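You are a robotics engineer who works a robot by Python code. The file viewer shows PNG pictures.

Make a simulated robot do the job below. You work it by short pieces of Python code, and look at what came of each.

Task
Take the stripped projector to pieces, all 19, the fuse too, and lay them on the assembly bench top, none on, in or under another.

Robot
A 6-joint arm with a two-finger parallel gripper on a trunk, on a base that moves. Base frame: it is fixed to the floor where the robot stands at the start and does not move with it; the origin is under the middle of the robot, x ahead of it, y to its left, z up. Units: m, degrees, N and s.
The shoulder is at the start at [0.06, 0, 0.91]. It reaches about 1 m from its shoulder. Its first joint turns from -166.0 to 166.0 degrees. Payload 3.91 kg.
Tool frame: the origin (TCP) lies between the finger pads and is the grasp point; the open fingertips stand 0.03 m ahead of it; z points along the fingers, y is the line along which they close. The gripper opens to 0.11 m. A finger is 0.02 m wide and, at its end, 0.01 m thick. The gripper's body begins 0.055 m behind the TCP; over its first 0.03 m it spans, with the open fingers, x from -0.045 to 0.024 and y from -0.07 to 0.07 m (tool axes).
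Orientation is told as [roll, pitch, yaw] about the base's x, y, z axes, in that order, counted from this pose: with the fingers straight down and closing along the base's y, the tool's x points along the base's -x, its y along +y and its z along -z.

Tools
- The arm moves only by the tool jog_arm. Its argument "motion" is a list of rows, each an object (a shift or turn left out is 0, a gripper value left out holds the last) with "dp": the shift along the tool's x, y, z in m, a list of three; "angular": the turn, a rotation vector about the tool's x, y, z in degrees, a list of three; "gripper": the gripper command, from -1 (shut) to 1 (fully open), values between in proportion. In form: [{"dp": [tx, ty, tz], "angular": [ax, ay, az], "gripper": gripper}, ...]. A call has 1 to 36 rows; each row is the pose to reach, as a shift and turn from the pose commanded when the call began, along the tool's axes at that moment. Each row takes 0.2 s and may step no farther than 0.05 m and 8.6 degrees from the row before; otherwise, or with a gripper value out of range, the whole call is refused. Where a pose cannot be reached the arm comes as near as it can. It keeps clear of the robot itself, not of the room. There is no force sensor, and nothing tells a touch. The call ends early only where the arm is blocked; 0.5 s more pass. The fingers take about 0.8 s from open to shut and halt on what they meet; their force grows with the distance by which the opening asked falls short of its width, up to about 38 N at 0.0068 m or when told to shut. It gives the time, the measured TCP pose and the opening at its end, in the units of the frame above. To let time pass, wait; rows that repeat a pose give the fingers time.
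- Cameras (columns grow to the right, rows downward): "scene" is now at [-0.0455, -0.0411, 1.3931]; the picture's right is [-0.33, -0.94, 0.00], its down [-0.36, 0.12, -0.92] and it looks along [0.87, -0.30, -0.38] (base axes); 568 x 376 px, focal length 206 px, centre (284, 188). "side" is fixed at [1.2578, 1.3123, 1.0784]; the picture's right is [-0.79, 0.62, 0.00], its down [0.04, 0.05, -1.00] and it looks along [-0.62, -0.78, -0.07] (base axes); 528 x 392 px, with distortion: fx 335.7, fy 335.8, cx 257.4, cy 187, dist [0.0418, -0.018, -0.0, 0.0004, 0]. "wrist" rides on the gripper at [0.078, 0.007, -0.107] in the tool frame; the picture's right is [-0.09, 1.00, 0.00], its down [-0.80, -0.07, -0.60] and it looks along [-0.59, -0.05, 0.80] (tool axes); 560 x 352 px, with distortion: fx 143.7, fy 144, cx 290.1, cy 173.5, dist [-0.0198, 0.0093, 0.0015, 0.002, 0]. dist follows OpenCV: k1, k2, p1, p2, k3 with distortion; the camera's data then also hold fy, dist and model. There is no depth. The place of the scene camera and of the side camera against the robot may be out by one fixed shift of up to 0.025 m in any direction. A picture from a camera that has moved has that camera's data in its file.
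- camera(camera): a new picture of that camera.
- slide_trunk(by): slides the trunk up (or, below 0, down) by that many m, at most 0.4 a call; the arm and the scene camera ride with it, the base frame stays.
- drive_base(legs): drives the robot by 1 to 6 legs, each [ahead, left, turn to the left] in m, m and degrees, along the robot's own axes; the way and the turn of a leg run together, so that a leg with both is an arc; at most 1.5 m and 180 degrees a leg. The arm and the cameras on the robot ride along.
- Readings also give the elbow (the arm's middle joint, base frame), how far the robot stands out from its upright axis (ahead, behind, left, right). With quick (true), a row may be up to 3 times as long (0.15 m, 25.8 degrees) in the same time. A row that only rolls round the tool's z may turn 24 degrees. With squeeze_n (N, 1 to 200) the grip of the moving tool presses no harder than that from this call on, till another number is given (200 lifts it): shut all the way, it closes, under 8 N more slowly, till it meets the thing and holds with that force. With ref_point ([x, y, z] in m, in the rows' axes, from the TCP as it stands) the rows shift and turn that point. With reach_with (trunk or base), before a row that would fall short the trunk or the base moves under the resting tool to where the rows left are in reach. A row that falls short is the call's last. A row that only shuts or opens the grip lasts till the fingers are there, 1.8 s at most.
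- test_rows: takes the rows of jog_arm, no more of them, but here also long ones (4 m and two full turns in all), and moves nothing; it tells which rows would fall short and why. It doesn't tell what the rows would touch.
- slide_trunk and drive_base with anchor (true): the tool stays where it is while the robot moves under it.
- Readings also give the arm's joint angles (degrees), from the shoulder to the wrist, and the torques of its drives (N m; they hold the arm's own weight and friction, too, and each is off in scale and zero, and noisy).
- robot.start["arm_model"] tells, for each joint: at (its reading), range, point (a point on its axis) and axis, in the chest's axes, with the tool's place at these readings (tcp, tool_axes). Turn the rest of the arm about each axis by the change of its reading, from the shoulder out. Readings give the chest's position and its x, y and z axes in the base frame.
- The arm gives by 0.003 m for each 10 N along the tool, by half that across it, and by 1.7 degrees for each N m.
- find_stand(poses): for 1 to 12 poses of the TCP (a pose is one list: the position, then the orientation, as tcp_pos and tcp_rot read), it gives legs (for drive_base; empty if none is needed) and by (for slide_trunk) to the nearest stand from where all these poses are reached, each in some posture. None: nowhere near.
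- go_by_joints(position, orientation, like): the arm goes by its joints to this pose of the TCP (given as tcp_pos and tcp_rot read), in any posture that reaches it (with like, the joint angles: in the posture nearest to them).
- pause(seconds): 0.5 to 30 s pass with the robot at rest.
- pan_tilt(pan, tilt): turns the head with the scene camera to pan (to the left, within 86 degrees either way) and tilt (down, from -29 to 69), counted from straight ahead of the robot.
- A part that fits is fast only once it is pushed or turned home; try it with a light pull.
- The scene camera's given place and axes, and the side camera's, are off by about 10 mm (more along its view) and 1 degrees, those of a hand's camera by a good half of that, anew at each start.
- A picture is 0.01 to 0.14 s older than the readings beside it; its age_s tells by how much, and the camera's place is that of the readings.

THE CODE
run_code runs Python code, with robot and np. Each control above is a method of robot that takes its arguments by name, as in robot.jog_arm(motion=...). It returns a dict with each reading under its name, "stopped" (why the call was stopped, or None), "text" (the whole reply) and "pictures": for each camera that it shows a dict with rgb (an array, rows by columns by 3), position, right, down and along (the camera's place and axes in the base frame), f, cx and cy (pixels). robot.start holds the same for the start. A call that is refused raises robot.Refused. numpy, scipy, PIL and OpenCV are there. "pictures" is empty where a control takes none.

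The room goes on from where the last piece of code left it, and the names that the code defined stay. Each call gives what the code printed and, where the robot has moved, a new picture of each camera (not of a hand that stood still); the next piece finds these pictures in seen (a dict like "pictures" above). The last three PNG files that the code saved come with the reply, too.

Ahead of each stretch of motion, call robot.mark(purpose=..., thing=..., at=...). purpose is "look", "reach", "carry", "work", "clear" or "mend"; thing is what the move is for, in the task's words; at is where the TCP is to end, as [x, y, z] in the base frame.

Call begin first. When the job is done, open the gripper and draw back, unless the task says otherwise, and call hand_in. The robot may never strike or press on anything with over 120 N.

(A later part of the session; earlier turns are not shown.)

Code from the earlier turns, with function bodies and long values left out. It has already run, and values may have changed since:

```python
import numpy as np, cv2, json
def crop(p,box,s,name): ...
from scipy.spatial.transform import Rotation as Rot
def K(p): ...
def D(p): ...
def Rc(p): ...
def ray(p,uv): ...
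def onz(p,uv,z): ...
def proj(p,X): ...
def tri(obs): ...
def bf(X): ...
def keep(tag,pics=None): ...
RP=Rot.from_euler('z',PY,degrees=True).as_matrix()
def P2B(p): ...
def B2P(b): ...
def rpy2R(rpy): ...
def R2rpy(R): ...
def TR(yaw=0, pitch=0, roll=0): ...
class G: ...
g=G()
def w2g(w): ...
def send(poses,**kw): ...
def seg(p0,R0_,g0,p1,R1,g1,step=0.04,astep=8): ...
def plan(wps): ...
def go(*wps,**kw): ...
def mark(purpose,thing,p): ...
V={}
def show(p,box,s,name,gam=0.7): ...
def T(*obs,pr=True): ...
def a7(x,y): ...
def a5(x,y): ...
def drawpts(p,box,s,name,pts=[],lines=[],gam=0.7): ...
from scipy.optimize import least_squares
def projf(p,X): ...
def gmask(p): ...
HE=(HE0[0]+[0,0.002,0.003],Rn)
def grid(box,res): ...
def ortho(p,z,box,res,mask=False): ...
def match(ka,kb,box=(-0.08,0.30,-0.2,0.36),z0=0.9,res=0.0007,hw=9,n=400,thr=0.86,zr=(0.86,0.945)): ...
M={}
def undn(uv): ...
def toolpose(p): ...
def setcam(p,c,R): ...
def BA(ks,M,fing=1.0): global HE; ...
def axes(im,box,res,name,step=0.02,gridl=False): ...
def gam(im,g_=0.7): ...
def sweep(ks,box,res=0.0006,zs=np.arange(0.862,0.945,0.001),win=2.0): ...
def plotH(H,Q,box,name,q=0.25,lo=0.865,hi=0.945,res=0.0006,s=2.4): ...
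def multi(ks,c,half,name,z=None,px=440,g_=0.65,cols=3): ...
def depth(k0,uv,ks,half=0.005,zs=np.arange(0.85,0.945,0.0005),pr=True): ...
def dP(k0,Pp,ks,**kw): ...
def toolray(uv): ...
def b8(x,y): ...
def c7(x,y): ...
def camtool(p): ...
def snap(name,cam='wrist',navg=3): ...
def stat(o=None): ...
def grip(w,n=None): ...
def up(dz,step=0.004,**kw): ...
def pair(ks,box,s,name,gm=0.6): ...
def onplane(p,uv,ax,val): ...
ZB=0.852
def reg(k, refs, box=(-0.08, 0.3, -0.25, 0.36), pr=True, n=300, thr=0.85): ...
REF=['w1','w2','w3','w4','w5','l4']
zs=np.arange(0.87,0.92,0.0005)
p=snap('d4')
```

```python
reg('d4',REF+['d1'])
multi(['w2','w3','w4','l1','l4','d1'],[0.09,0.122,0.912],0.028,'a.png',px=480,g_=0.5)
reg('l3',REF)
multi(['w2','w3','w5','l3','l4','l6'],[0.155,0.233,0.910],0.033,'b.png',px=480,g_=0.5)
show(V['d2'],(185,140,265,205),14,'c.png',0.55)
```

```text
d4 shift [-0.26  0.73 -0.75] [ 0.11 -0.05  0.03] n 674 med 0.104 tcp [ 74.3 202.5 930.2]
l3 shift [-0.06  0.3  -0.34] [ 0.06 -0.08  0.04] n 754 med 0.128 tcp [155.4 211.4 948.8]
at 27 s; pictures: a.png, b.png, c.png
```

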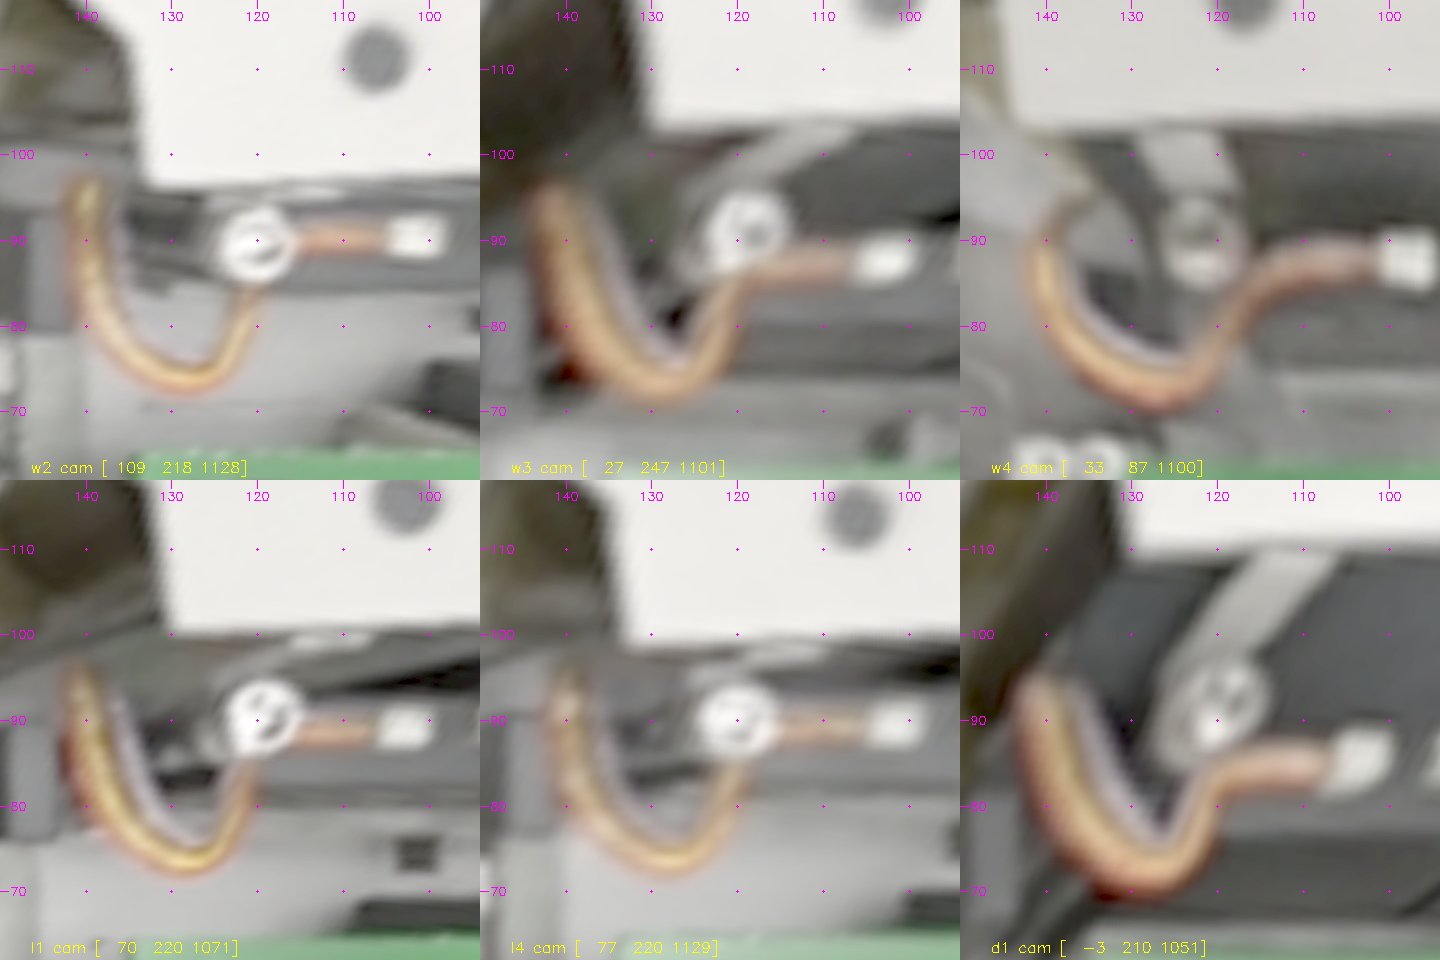

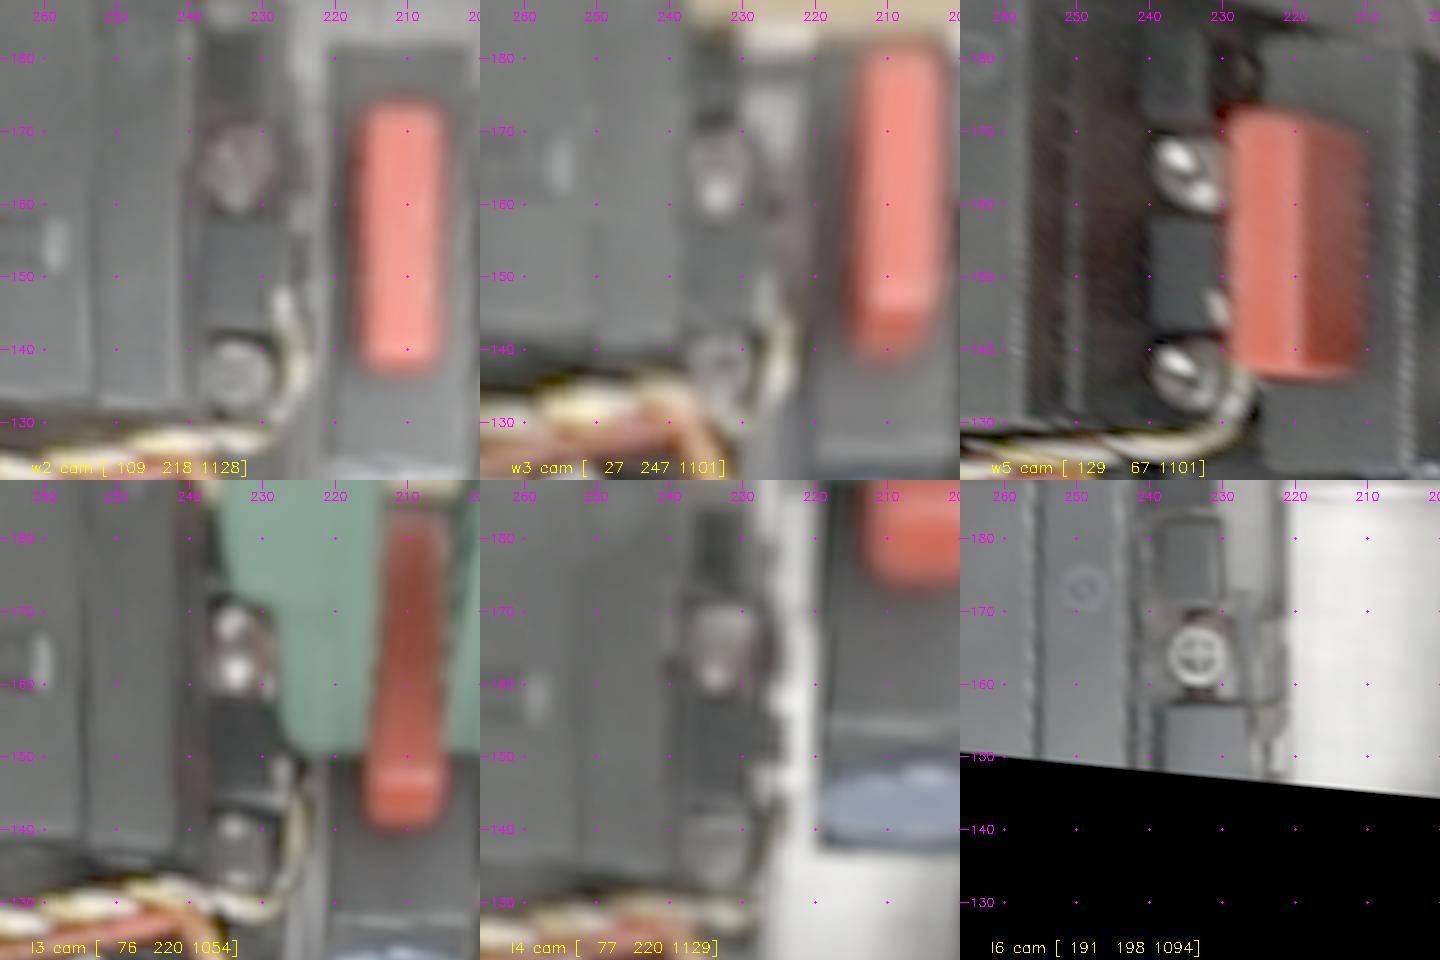

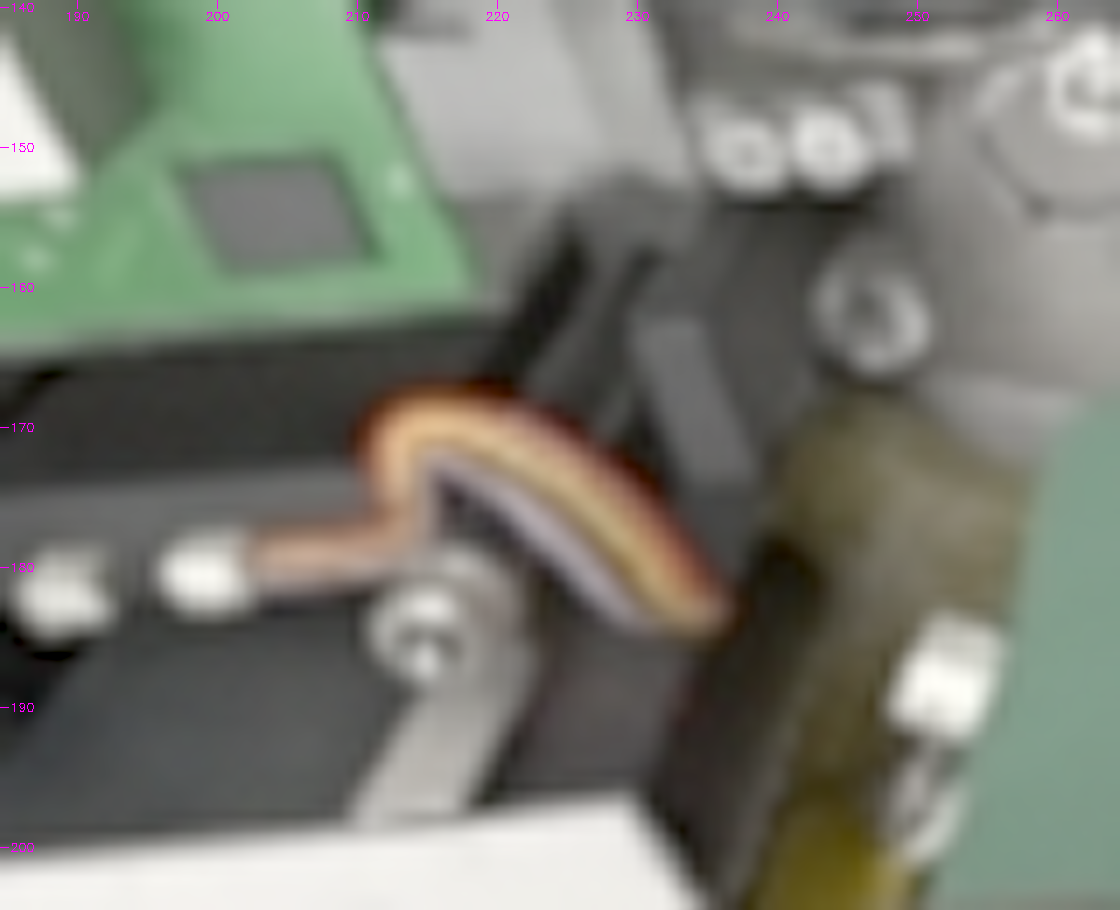

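```python
mark('reach','screw',[0.0845,0.122,0.941])
go({'p':[0.0765,0.2,0.965],'w':0.016,'step':0.02},{'p':[0.085,0.1225,0.968]},{'p':[0.085,0.1225,0.952],'step':0.008},squeeze_n=200)
p=snap('p1');t=reg('p1',REF+['d1']);show(p,(250,120,330,185),14,'a.png',0.6)
depth('p1',projf(p,P2B([0.0893,0.1218,0.9155])),['w2','w3','w4','l1','l4','d1'],zs=zs)
```

```text
t 28.5 P [ 82.9 120.4 951.1] err [-2.1 -2.1 -0.9] rot [0.0, -0.2, -33.6] w 0.016 tq [-0.98, -18.24, -0.07, -7.62, -0.91, -0.06, -0.22] j [-28.2, 29.4, 0.0, 77.3, 0.0, 73.1, 36.7] cz 0.9098
p1 shift [-0.45  0.11  0.45] [0.02 0.06 0.03] n 595 med 0.101 tcp [ 83.1 120.6 952. ]
[ 89.6 121.8 915. ] ncc [0.5  0.57 0.8  0.46 0.42 0.81] each [915. 915. 916. 870. 910. 915.]
at 29 s; pictures: scene, wrist, side, a.png
```

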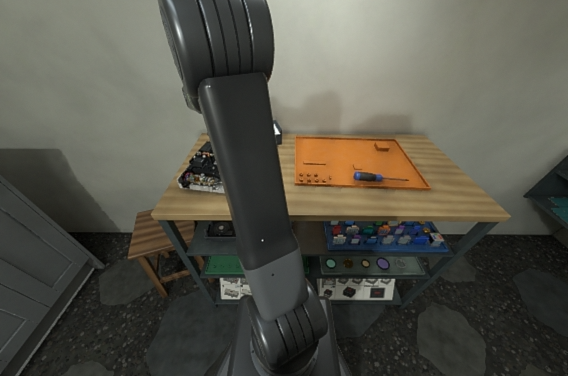

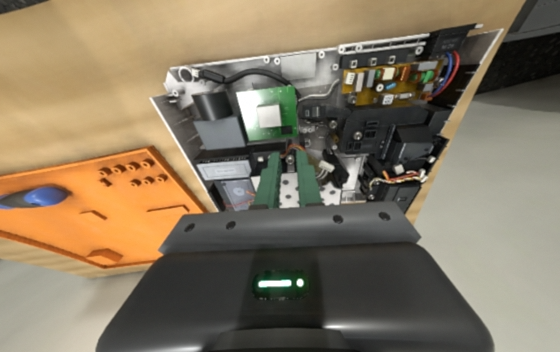

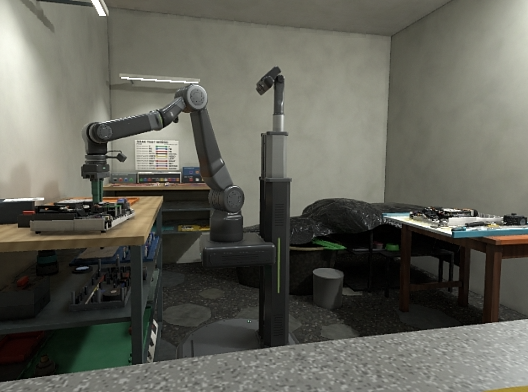

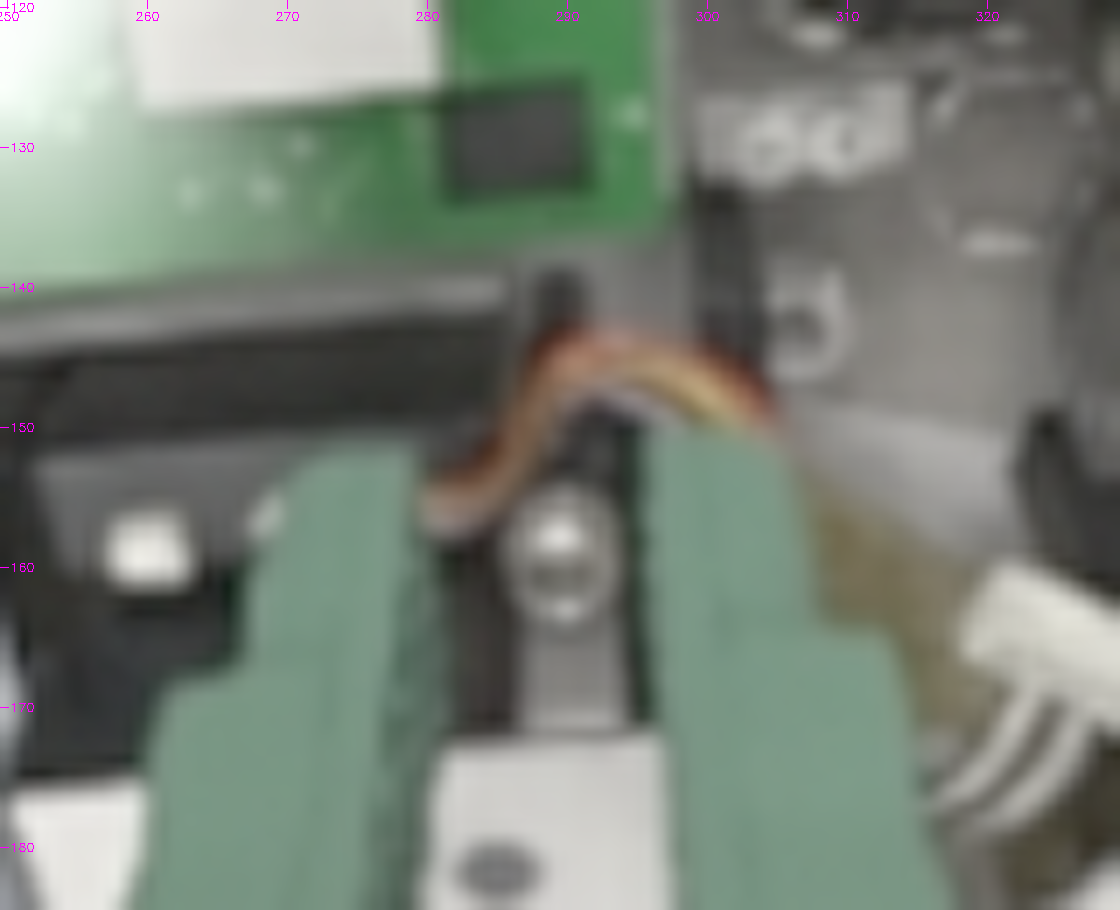

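```python
go({'p':[0.086,0.1235,0.9405],'step':0.006})
mark('work','screw',[0.085,0.122,0.944])
o=grip(0,15)
if o['grip_width']>0.012: stat(send([(g.pos,g.R,g.grip)]*2))
snap('p2')
if g.r['grip_width']>0.002: up(0.003,0.0015)
p=snap('p3');pair(['p2','p3'],(260,130,320,185),12,'a.png');reg('p2',REF+['p1']);reg('p3',REF+['p1'])
```

```text
t 29.2 P [ 82.9 121.9 945.1] err [-3.1 -1.6  4.6] rot [0.2, -0.4, -33.6] w 0.0156 tq [-1.76, -12.5, -0.26, -3.72, 0.3, -0.14, -0.24] j [-28.2, 30.0, 0.0, 77.7, 0.0, 71.9, 36.6] cz 0.9106
t 30.8 P [ 82.6 122.  945.5] err [-3.4 -1.5  5. ] rot [0.3, -0.2, -33.8] w 0.0 tq [-0.63, -10.66, -0.25, -3.55, -0.09, -0.49, -0.27] j [-28.1, 30.0, 0.0, 77.6, 0.2, 72.0, 36.6] cz 0.9104
p2 shift [ 0.18 -0.39  0.23] [-0.08 -0.01  0.1 ] n 805 med 0.081 tcp [ 83.6 121.3 946. ]
p3 shift [ 0.18 -0.39  0.25] [-0.08 -0.01  0.1 ] n 812 med 0.08 tcp [ 83.5 121.3 946. ]
at 31 s; pictures: scene, wrist, side, a.png
```

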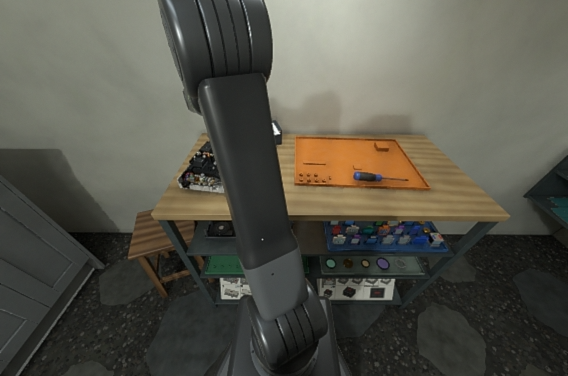

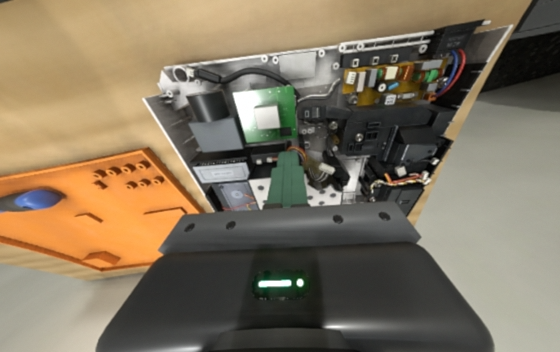

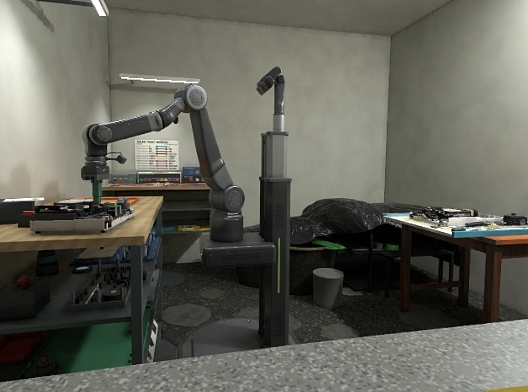

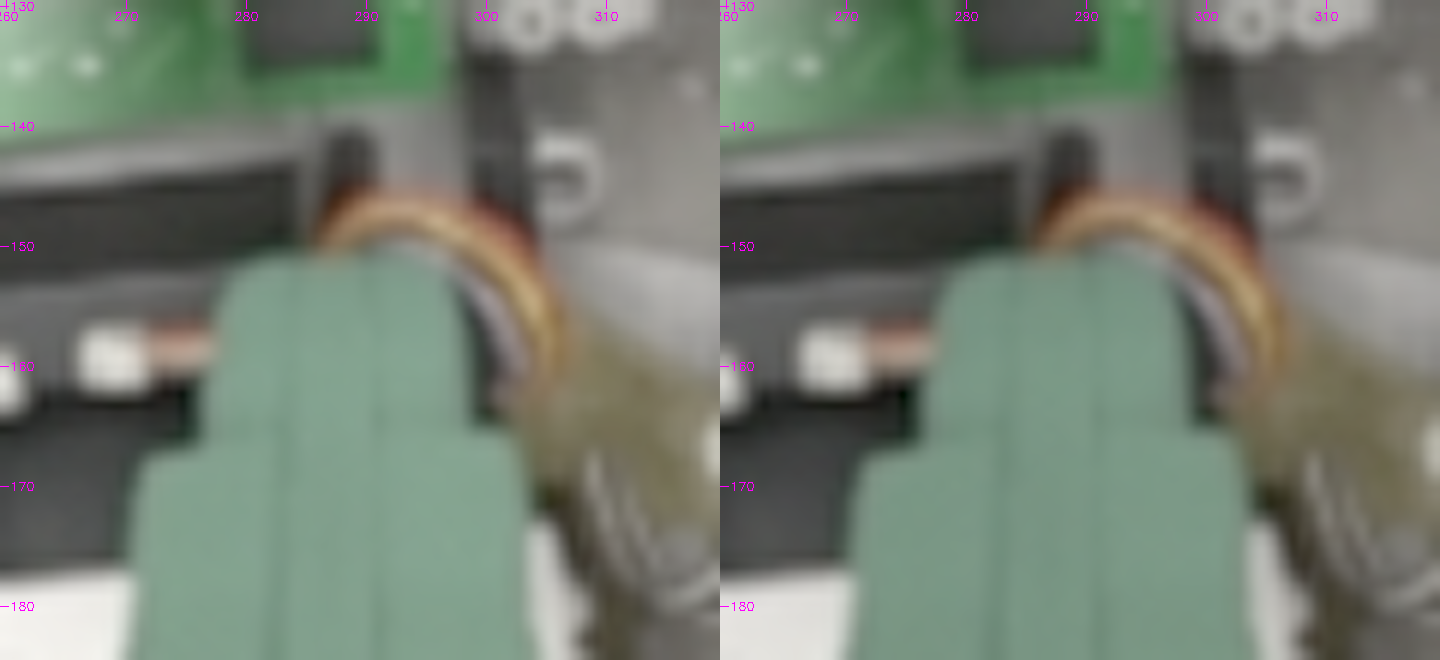

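```python
mark('clear','screw',[0.07,0.115,0.97])
go({'p':[0.083,0.122,0.965],'step':0.015,'w':0.004},{'p':[0.04,0.106,0.972],'w':0.036},squeeze_n=200)
p=snap('m1');reg('m1',REF+['p1'])
zs=np.arange(0.87,0.93,0.0005)
for nm,uv in [('hs',(318.5,60.7)),('hs',(298.5,84.5)),('chip',(320,89.5)),('bc',(279.8,50)),('lens',(238.3,79.5)),('lens',(244.5,109)),('barrel',(240,52.5))]:
    print(nm,end=' ');depth('w4',uv,['w1','w3','p1','m1'],zs=zs)
multi(['w4','w3','p1','m1'],[0.04,0.075,0.908],(0.045,0.075),'a.png',px=720,cols=2,g_=0.55)
multi(['w4','w3','p1','m1'],[0.04,0.105,0.921],0.03,'b.png',px=380,cols=4,g_=0.8)
show(p,(190,70,370,190),8,'c.png',0.55)
```

```text
t 32.3 P [ 36.2 103.4 971.5] err [-3.8 -2.6 -0.5] rot [-0.1, -0.1, -33.7] w 0.0358 tq [-0.53, -15.73, -0.03, -7.67, -0.84, 0.05, -0.22] j [-30.0, 22.4, 0.0, 83.9, -0.1, 73.6, 38.5] cz 0.9091
m1 shift [0.55 0.12 1.01] [ 0.06 -0.01  0.04] n 532 med 0.11 tcp [ 37.2 103.1 971.8]
hs [ 29.3 116.8 918.5] ncc [0.97 0.98 0.92 0.85] each [918.5 918.5 918.5 911. ]
hs [ 48.1  95.8 918.5] ncc [0.94 0.95 0.67 0.94] each [918.5 918.5 916.  919.5]
chip [ 56.1 120.9 909. ] ncc [0.55 0.79 0.92 0.19] each [909.  907.5 908.5 870.5]
bc [ 14.2  77.4 877. ] ncc [ 0.54  0.48 -0.17  0.34] each [878.5 870.5 930.  878. ]
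lens [ 38.5  21.6 884. ] ncc [-0.18  0.62  0.22 -0.04] each [930.  884.  888.5 903. ]
lens [ 65.4  33.7 928. ] ncc [-0.14  0.3   0.27  0.12] each [930.  880.  918.5 923.5]
barrel [ 15.1  37.8 909. ] ncc [0.95 0.59 0.95 0.84] each [908.  892.5 909.  903. ]
at 32 s; pictures: scene, wrist, side, a.png, b.png, c.png
```

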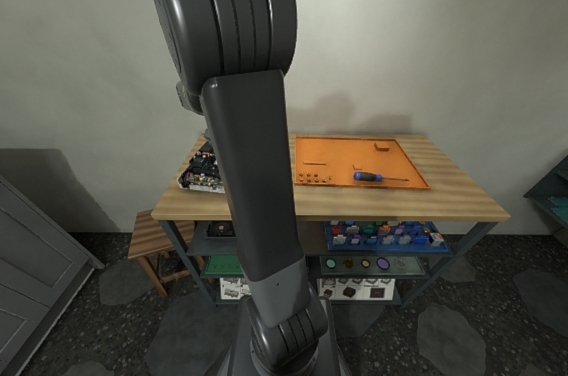

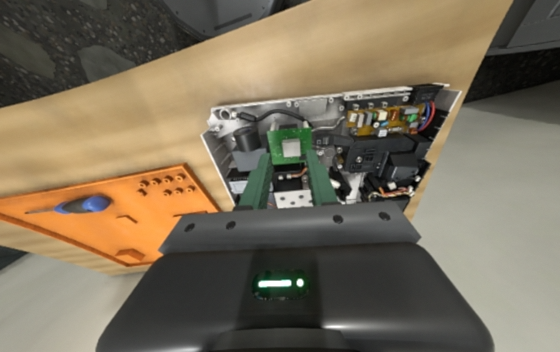

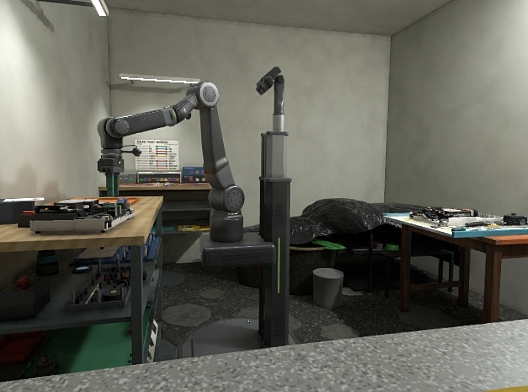

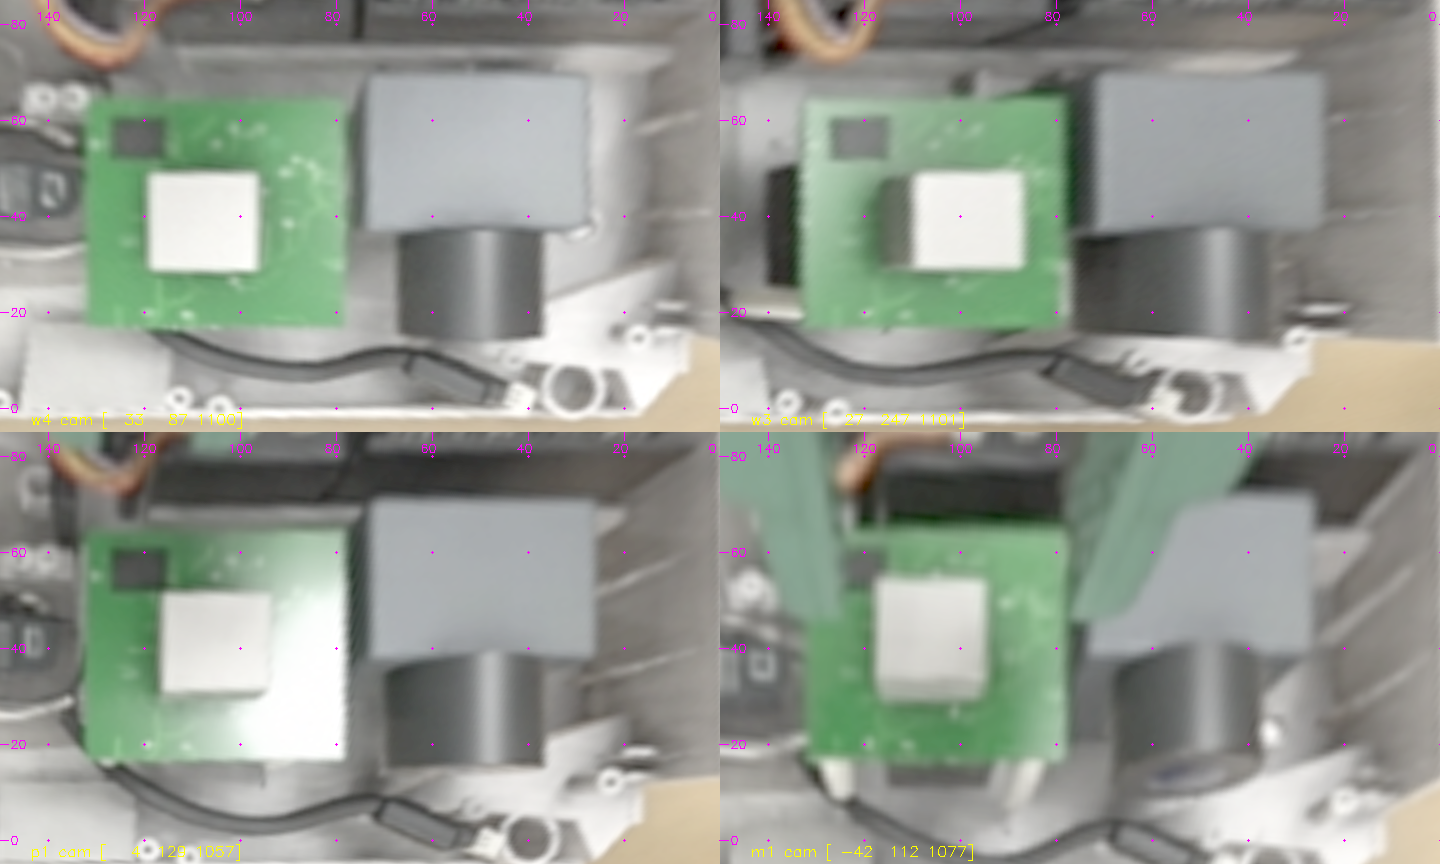

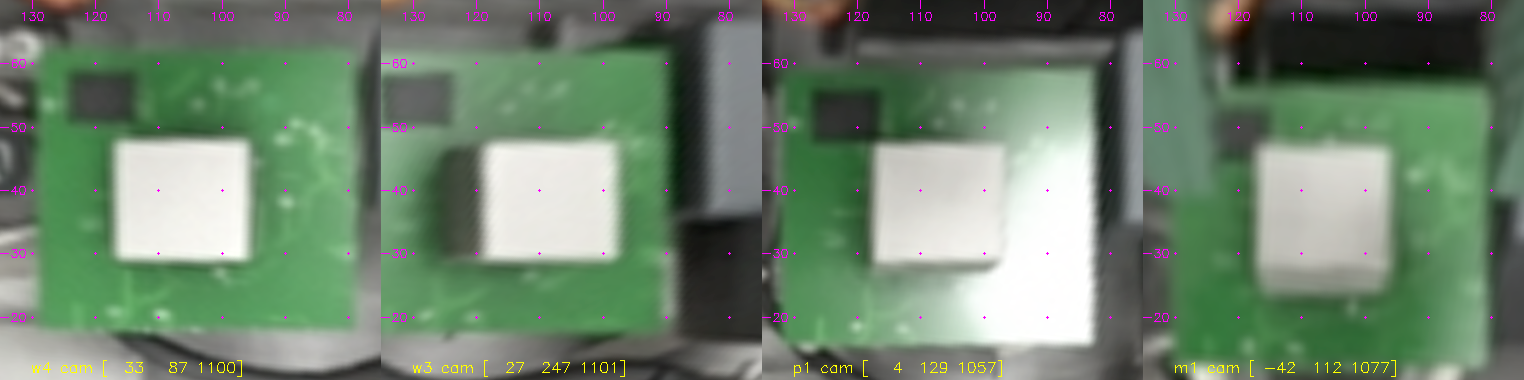

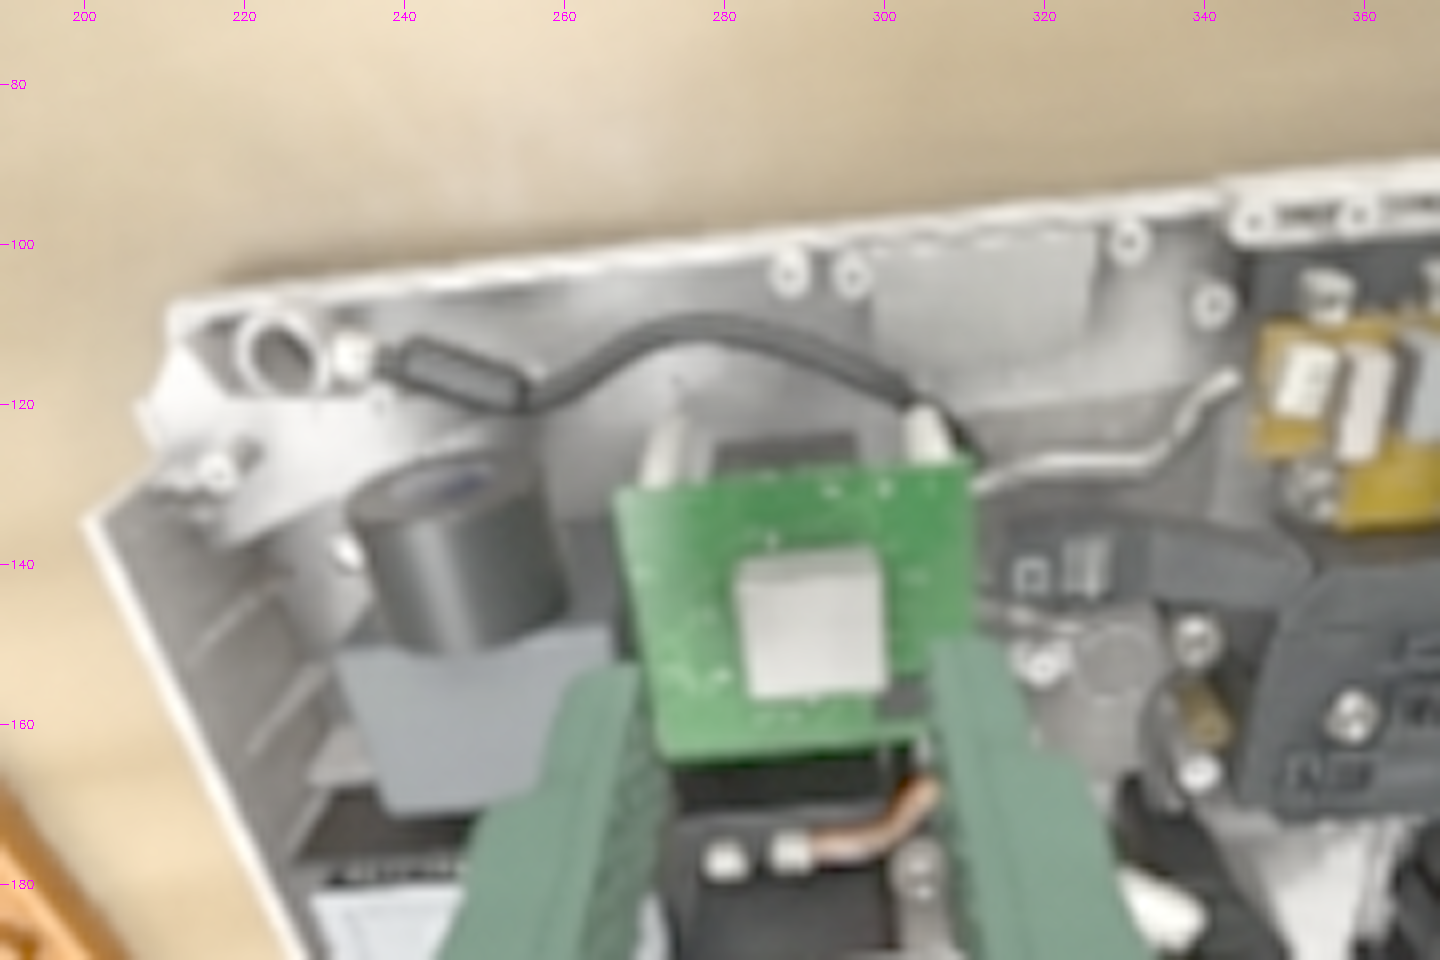

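```python
def close(n=25,maxw=None):
    o=grip(0,n)
    for i in range(3):
        if maxw is None or g.r['grip_width']<maxw: break
        stat(send([(g.pos,g.R,g.grip)]*2))
mark('reach','main board',[0.0385,0.1063,0.9395])
go({'p':[0.041,0.1087,0.9395],'step':0.012,'w':0.032})
close(25,0.025)
snap('m2')
mark('work','main board',[0.0385,0.1063,0.944])
up(0.004,0.002)
p=snap('m3');pair(['m2','m3'],(235,115,345,200),7,'a.png')
```

```text
t 33.4 P [ 40.3 105.2 939.8] err [-0.7 -3.5  0.3] rot [-0.2, 0.1, -33.7] w 0.0319 tq [-0.18, -16.72, -0.2, -7.18, -0.79, -0.11, -0.31] j [-29.9, 24.9, 0.0, 86.1, -0.1, 69.2, 38.5] cz 0.9091
t 34.5 P [ 40.  107.  939.2] err [-1.  -1.7 -0.3] rot [0.1, 0.2, -33.8] w 0.0203 tq [0.32, -17.21, 0.08, -6.78, -0.86, 0.26, -0.3] j [-29.8, 24.9, 0.0, 86.0, 0.3, 69.1, 38.2] cz 0.909
t 35.3 P [ 39.2 105.8 942.9] err [-1.8 -2.9 -0.6] rot [0.0, 0.2, -33.8] w 0.0202 tq [-0.9, -16.14, 0.01, -7.63, -0.76, 0.01, -0.24] j [-29.8, 24.7, 0.0, 85.7, 0.2, 69.7, 38.3] cz 0.9091
at 35 s; pictures: scene, wrist, side, a.png
```

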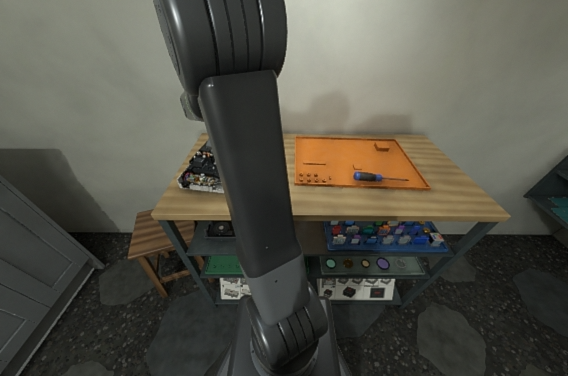

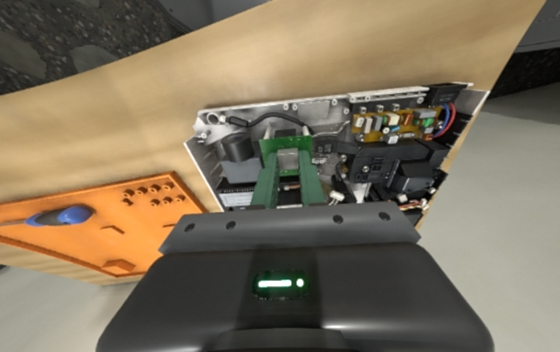

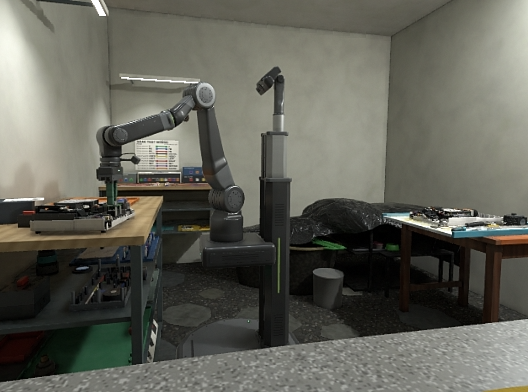

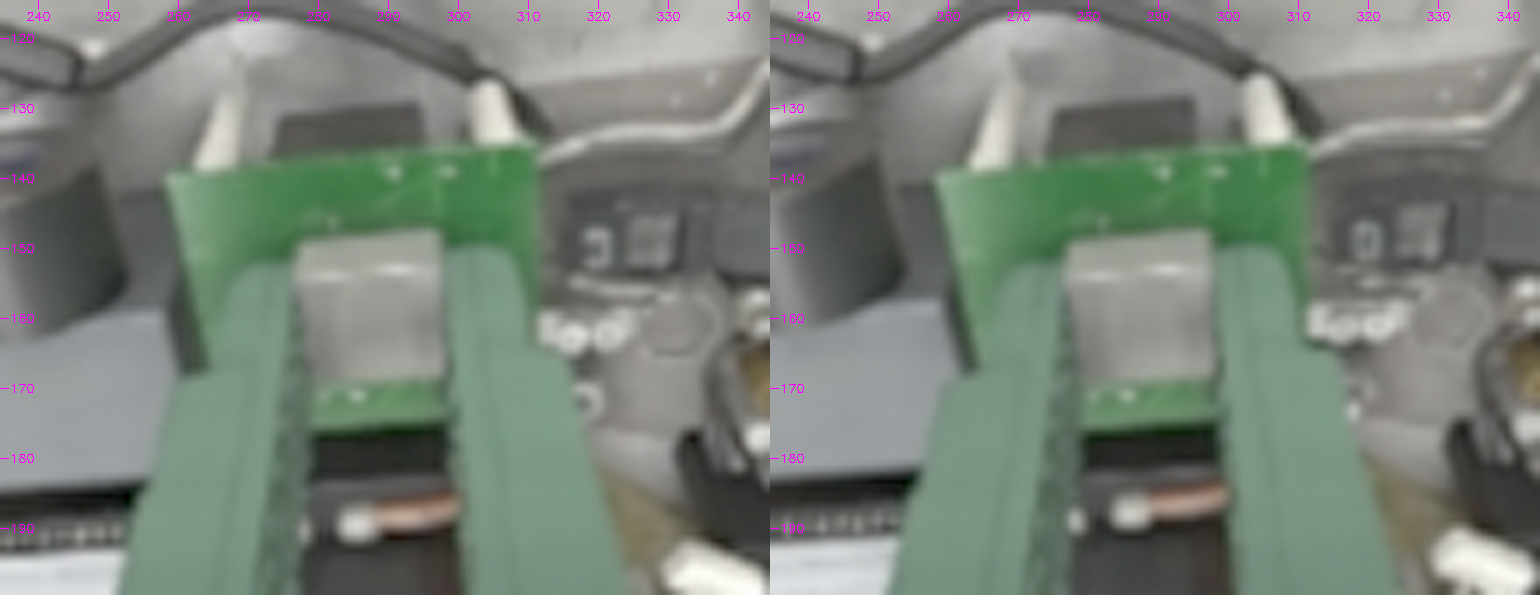

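```python
mark('carry','main board',[0.27,0.26,0.94])
go({'p':[0.041,0.1087,0.96],'step':0.008},{'p':[0.041,0.1087,1.03],'step':0.025})
p=snap('m4');show(p,(200,70,380,200),7,'a.png',0.6)
q=snap('m4s','side');show(q,(60,150,160,240),10,'b.png')
```

```text
t 37.0 P [  36.7  108.2 1027.5] err [-4.3 -0.5 -2.5] rot [0.0, 0.3, -33.8] w 0.0202 tq [-0.47, -14.96, -0.26, -7.68, -0.83, -0.1, -0.24] j [-30.3, 20.4, 0.0, 77.2, 0.3, 82.5, 38.8] cz 0.9091
at 37 s; pictures: scene, wrist, side, a.png, b.png
```

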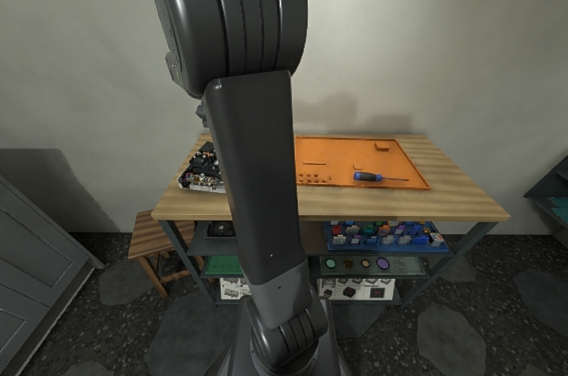

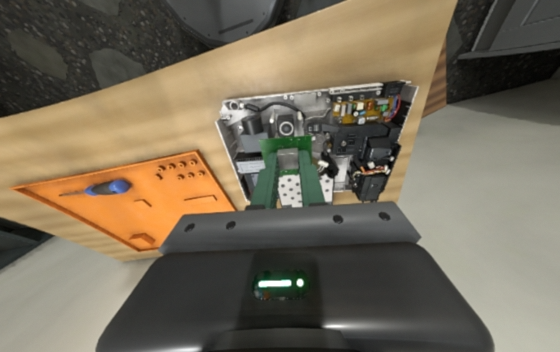

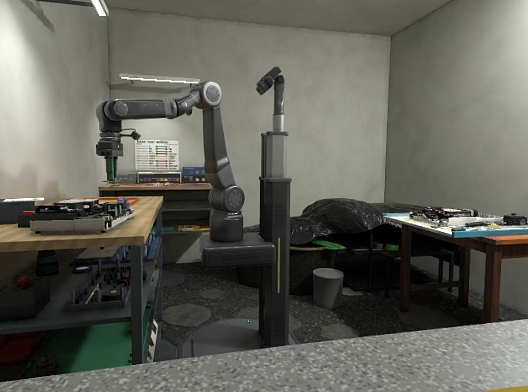

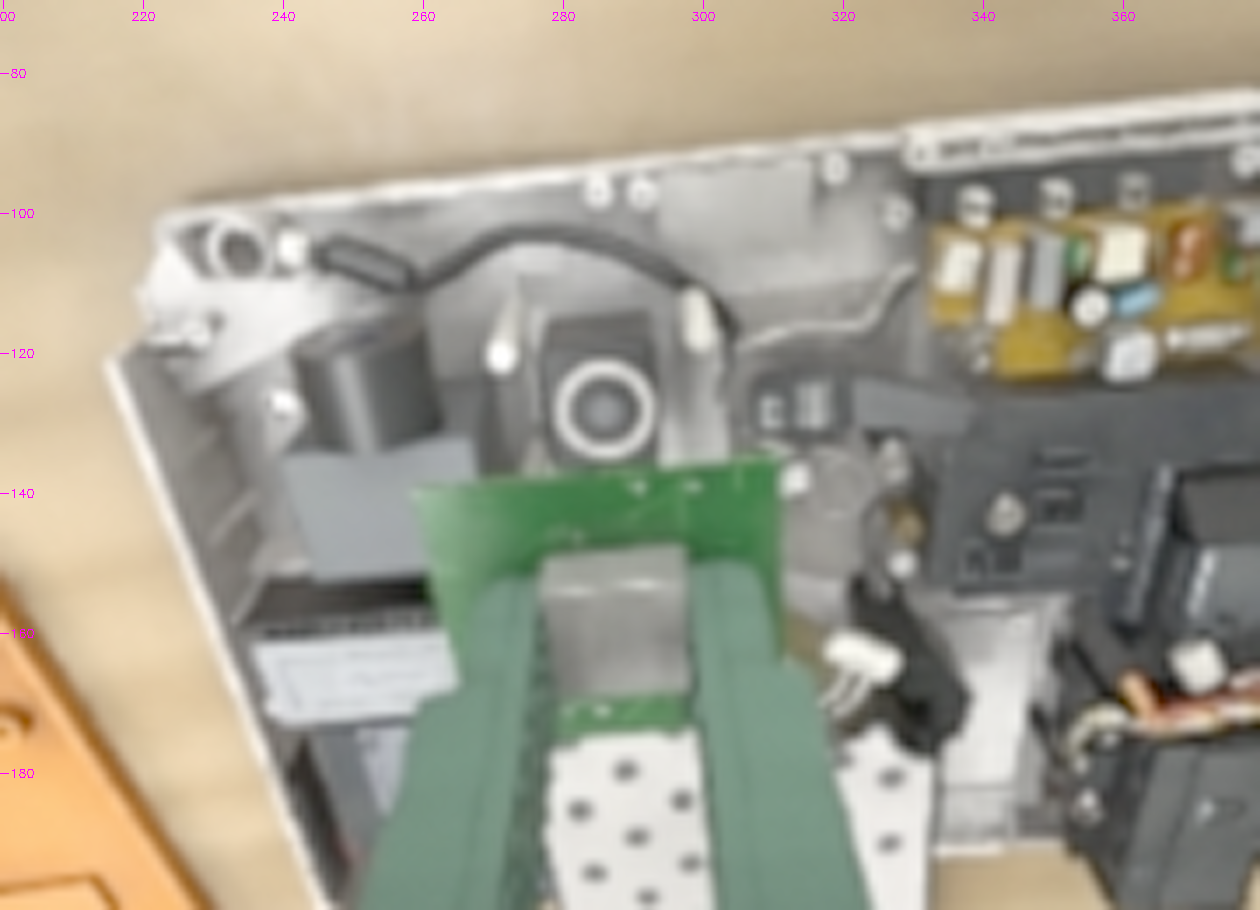

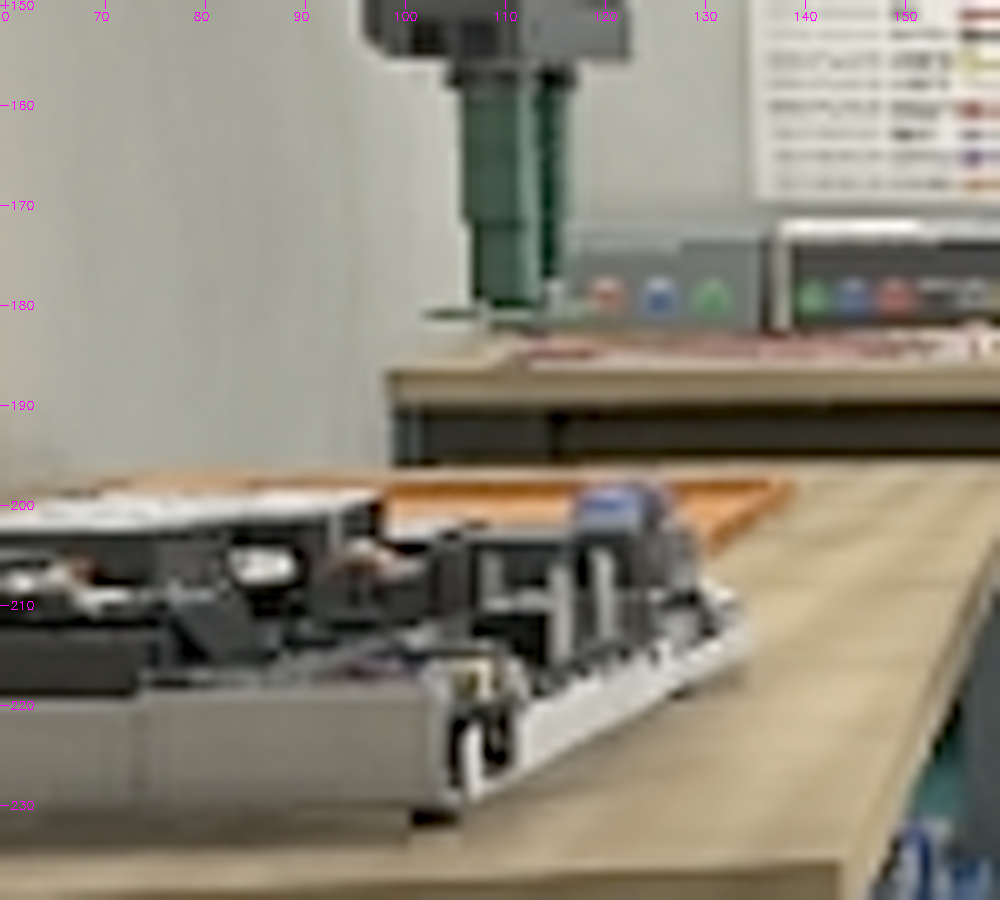

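```python
reg('m4',REF+['p1','m1'])
box=(-0.16,0.56,-0.82,0.42)
axes(ortho(V['m4'],ZB,box,0.0009),box,0.0009,'a.png',step=0.05)
box=(-0.14,0.06,-0.2,0.36)
axes(ortho(V['m1'],ZB,box,0.0004),box,0.0004,'b.png',step=0.02)
```

```text
m4 shift [ 1.12 -0.03  0.93] [-0.08 -0.1   0.03] n 690 med 0.115 tcp [  37.9  108.4 1028. ]
at 37 s; pictures: a.png, b.png
```

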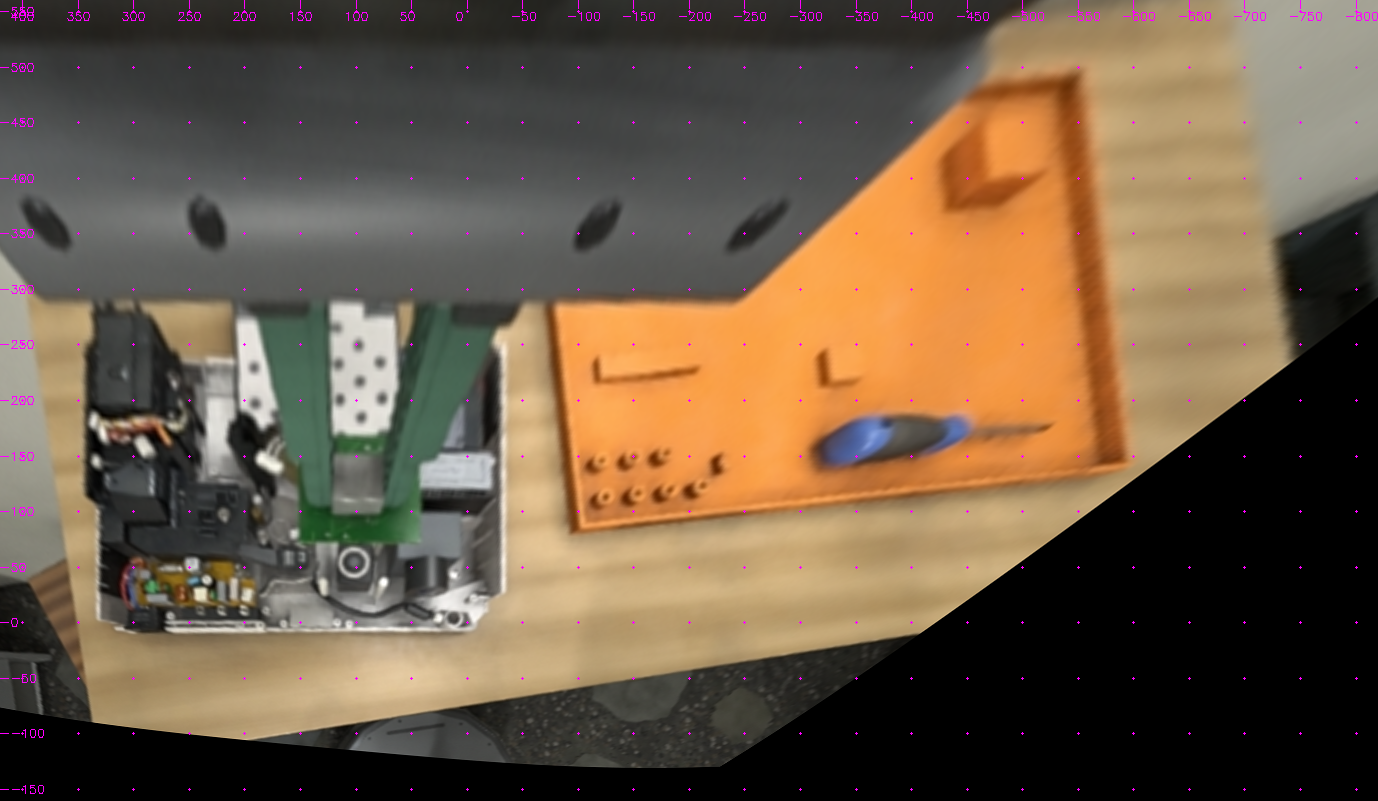

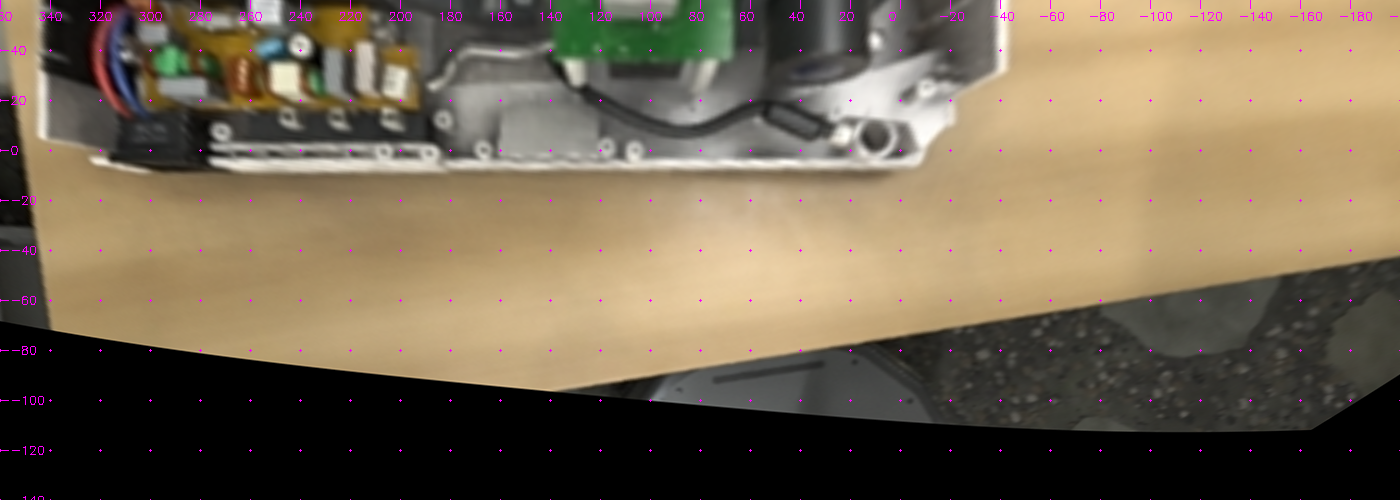

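```python
def touch(nmax=4,dz=0.0015,thr=1.0):
    t0=np.array(g.r['joint torques']);e0=g.r['tcp_pos'][2]-g.pos[2]
    for i in range(nmax):
        up(-dz); t=np.array(g.r['joint torques'])
        if t[1]-t0[1]>thr and t[3]-t0[3]>0.5: return True
    return False
mark('carry','main board',[-0.055,0.28,0.886])
go({'p':[-0.01,0.21,1.01]},{'p':[-0.05,0.275,0.96]},{'p':[-0.052,0.282,0.905],'step':0.03},{'p':[-0.052,0.282,0.888],'step':0.009})
print(touch())
p=snap('m5')
```

```text
t 39.4 P [-54.6 282.1 886.9] err [-2.6  0.1 -1.1] rot [0.1, -0.1, -33.6] w 0.0202 tq [-0.34, -19.86, -0.29, -7.43, -0.71, 0.09, -0.31] j [-52.3, 34.0, 0.0, 81.7, -0.1, 64.2, 60.9] cz 0.9098
t 40.1 P [-54.  281.9 886.4] err [-2.  -0.1 -0.1] rot [0.1, -0.1, -33.6] w 0.0202 tq [-0.52, -19.57, 0.03, -6.9, -0.77, -0.03, -0.24] j [-52.2, 34.0, 0.0, 81.7, -0.1, 64.1, 60.8] cz 0.9098
t 40.6 P [-54.4 281.7 887. ] err [-2.4 -0.3  2. ] rot [0.1, -0.1, -33.6] w 0.0202 tq [-0.98, -19.68, 0.05, -6.87, -0.76, -0.06, -0.21] j [-52.3, 34.1, 0.0, 82.0, -0.1, 63.8, 60.9] cz 0.9098
t 41.6 P [-53.3 281.3 884.6] err [-1.3 -0.7  1.1] rot [0.2, -0.1, -33.6] w 0.0202 tq [0.05, -18.31, 0.06, -6.68, -0.76, -0.07, -0.27] j [-52.2, 34.2, 0.0, 82.0, 0.0, 63.6, 60.7] cz 0.9098
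True
at 42 s; pictures: scene, wrist, side
```

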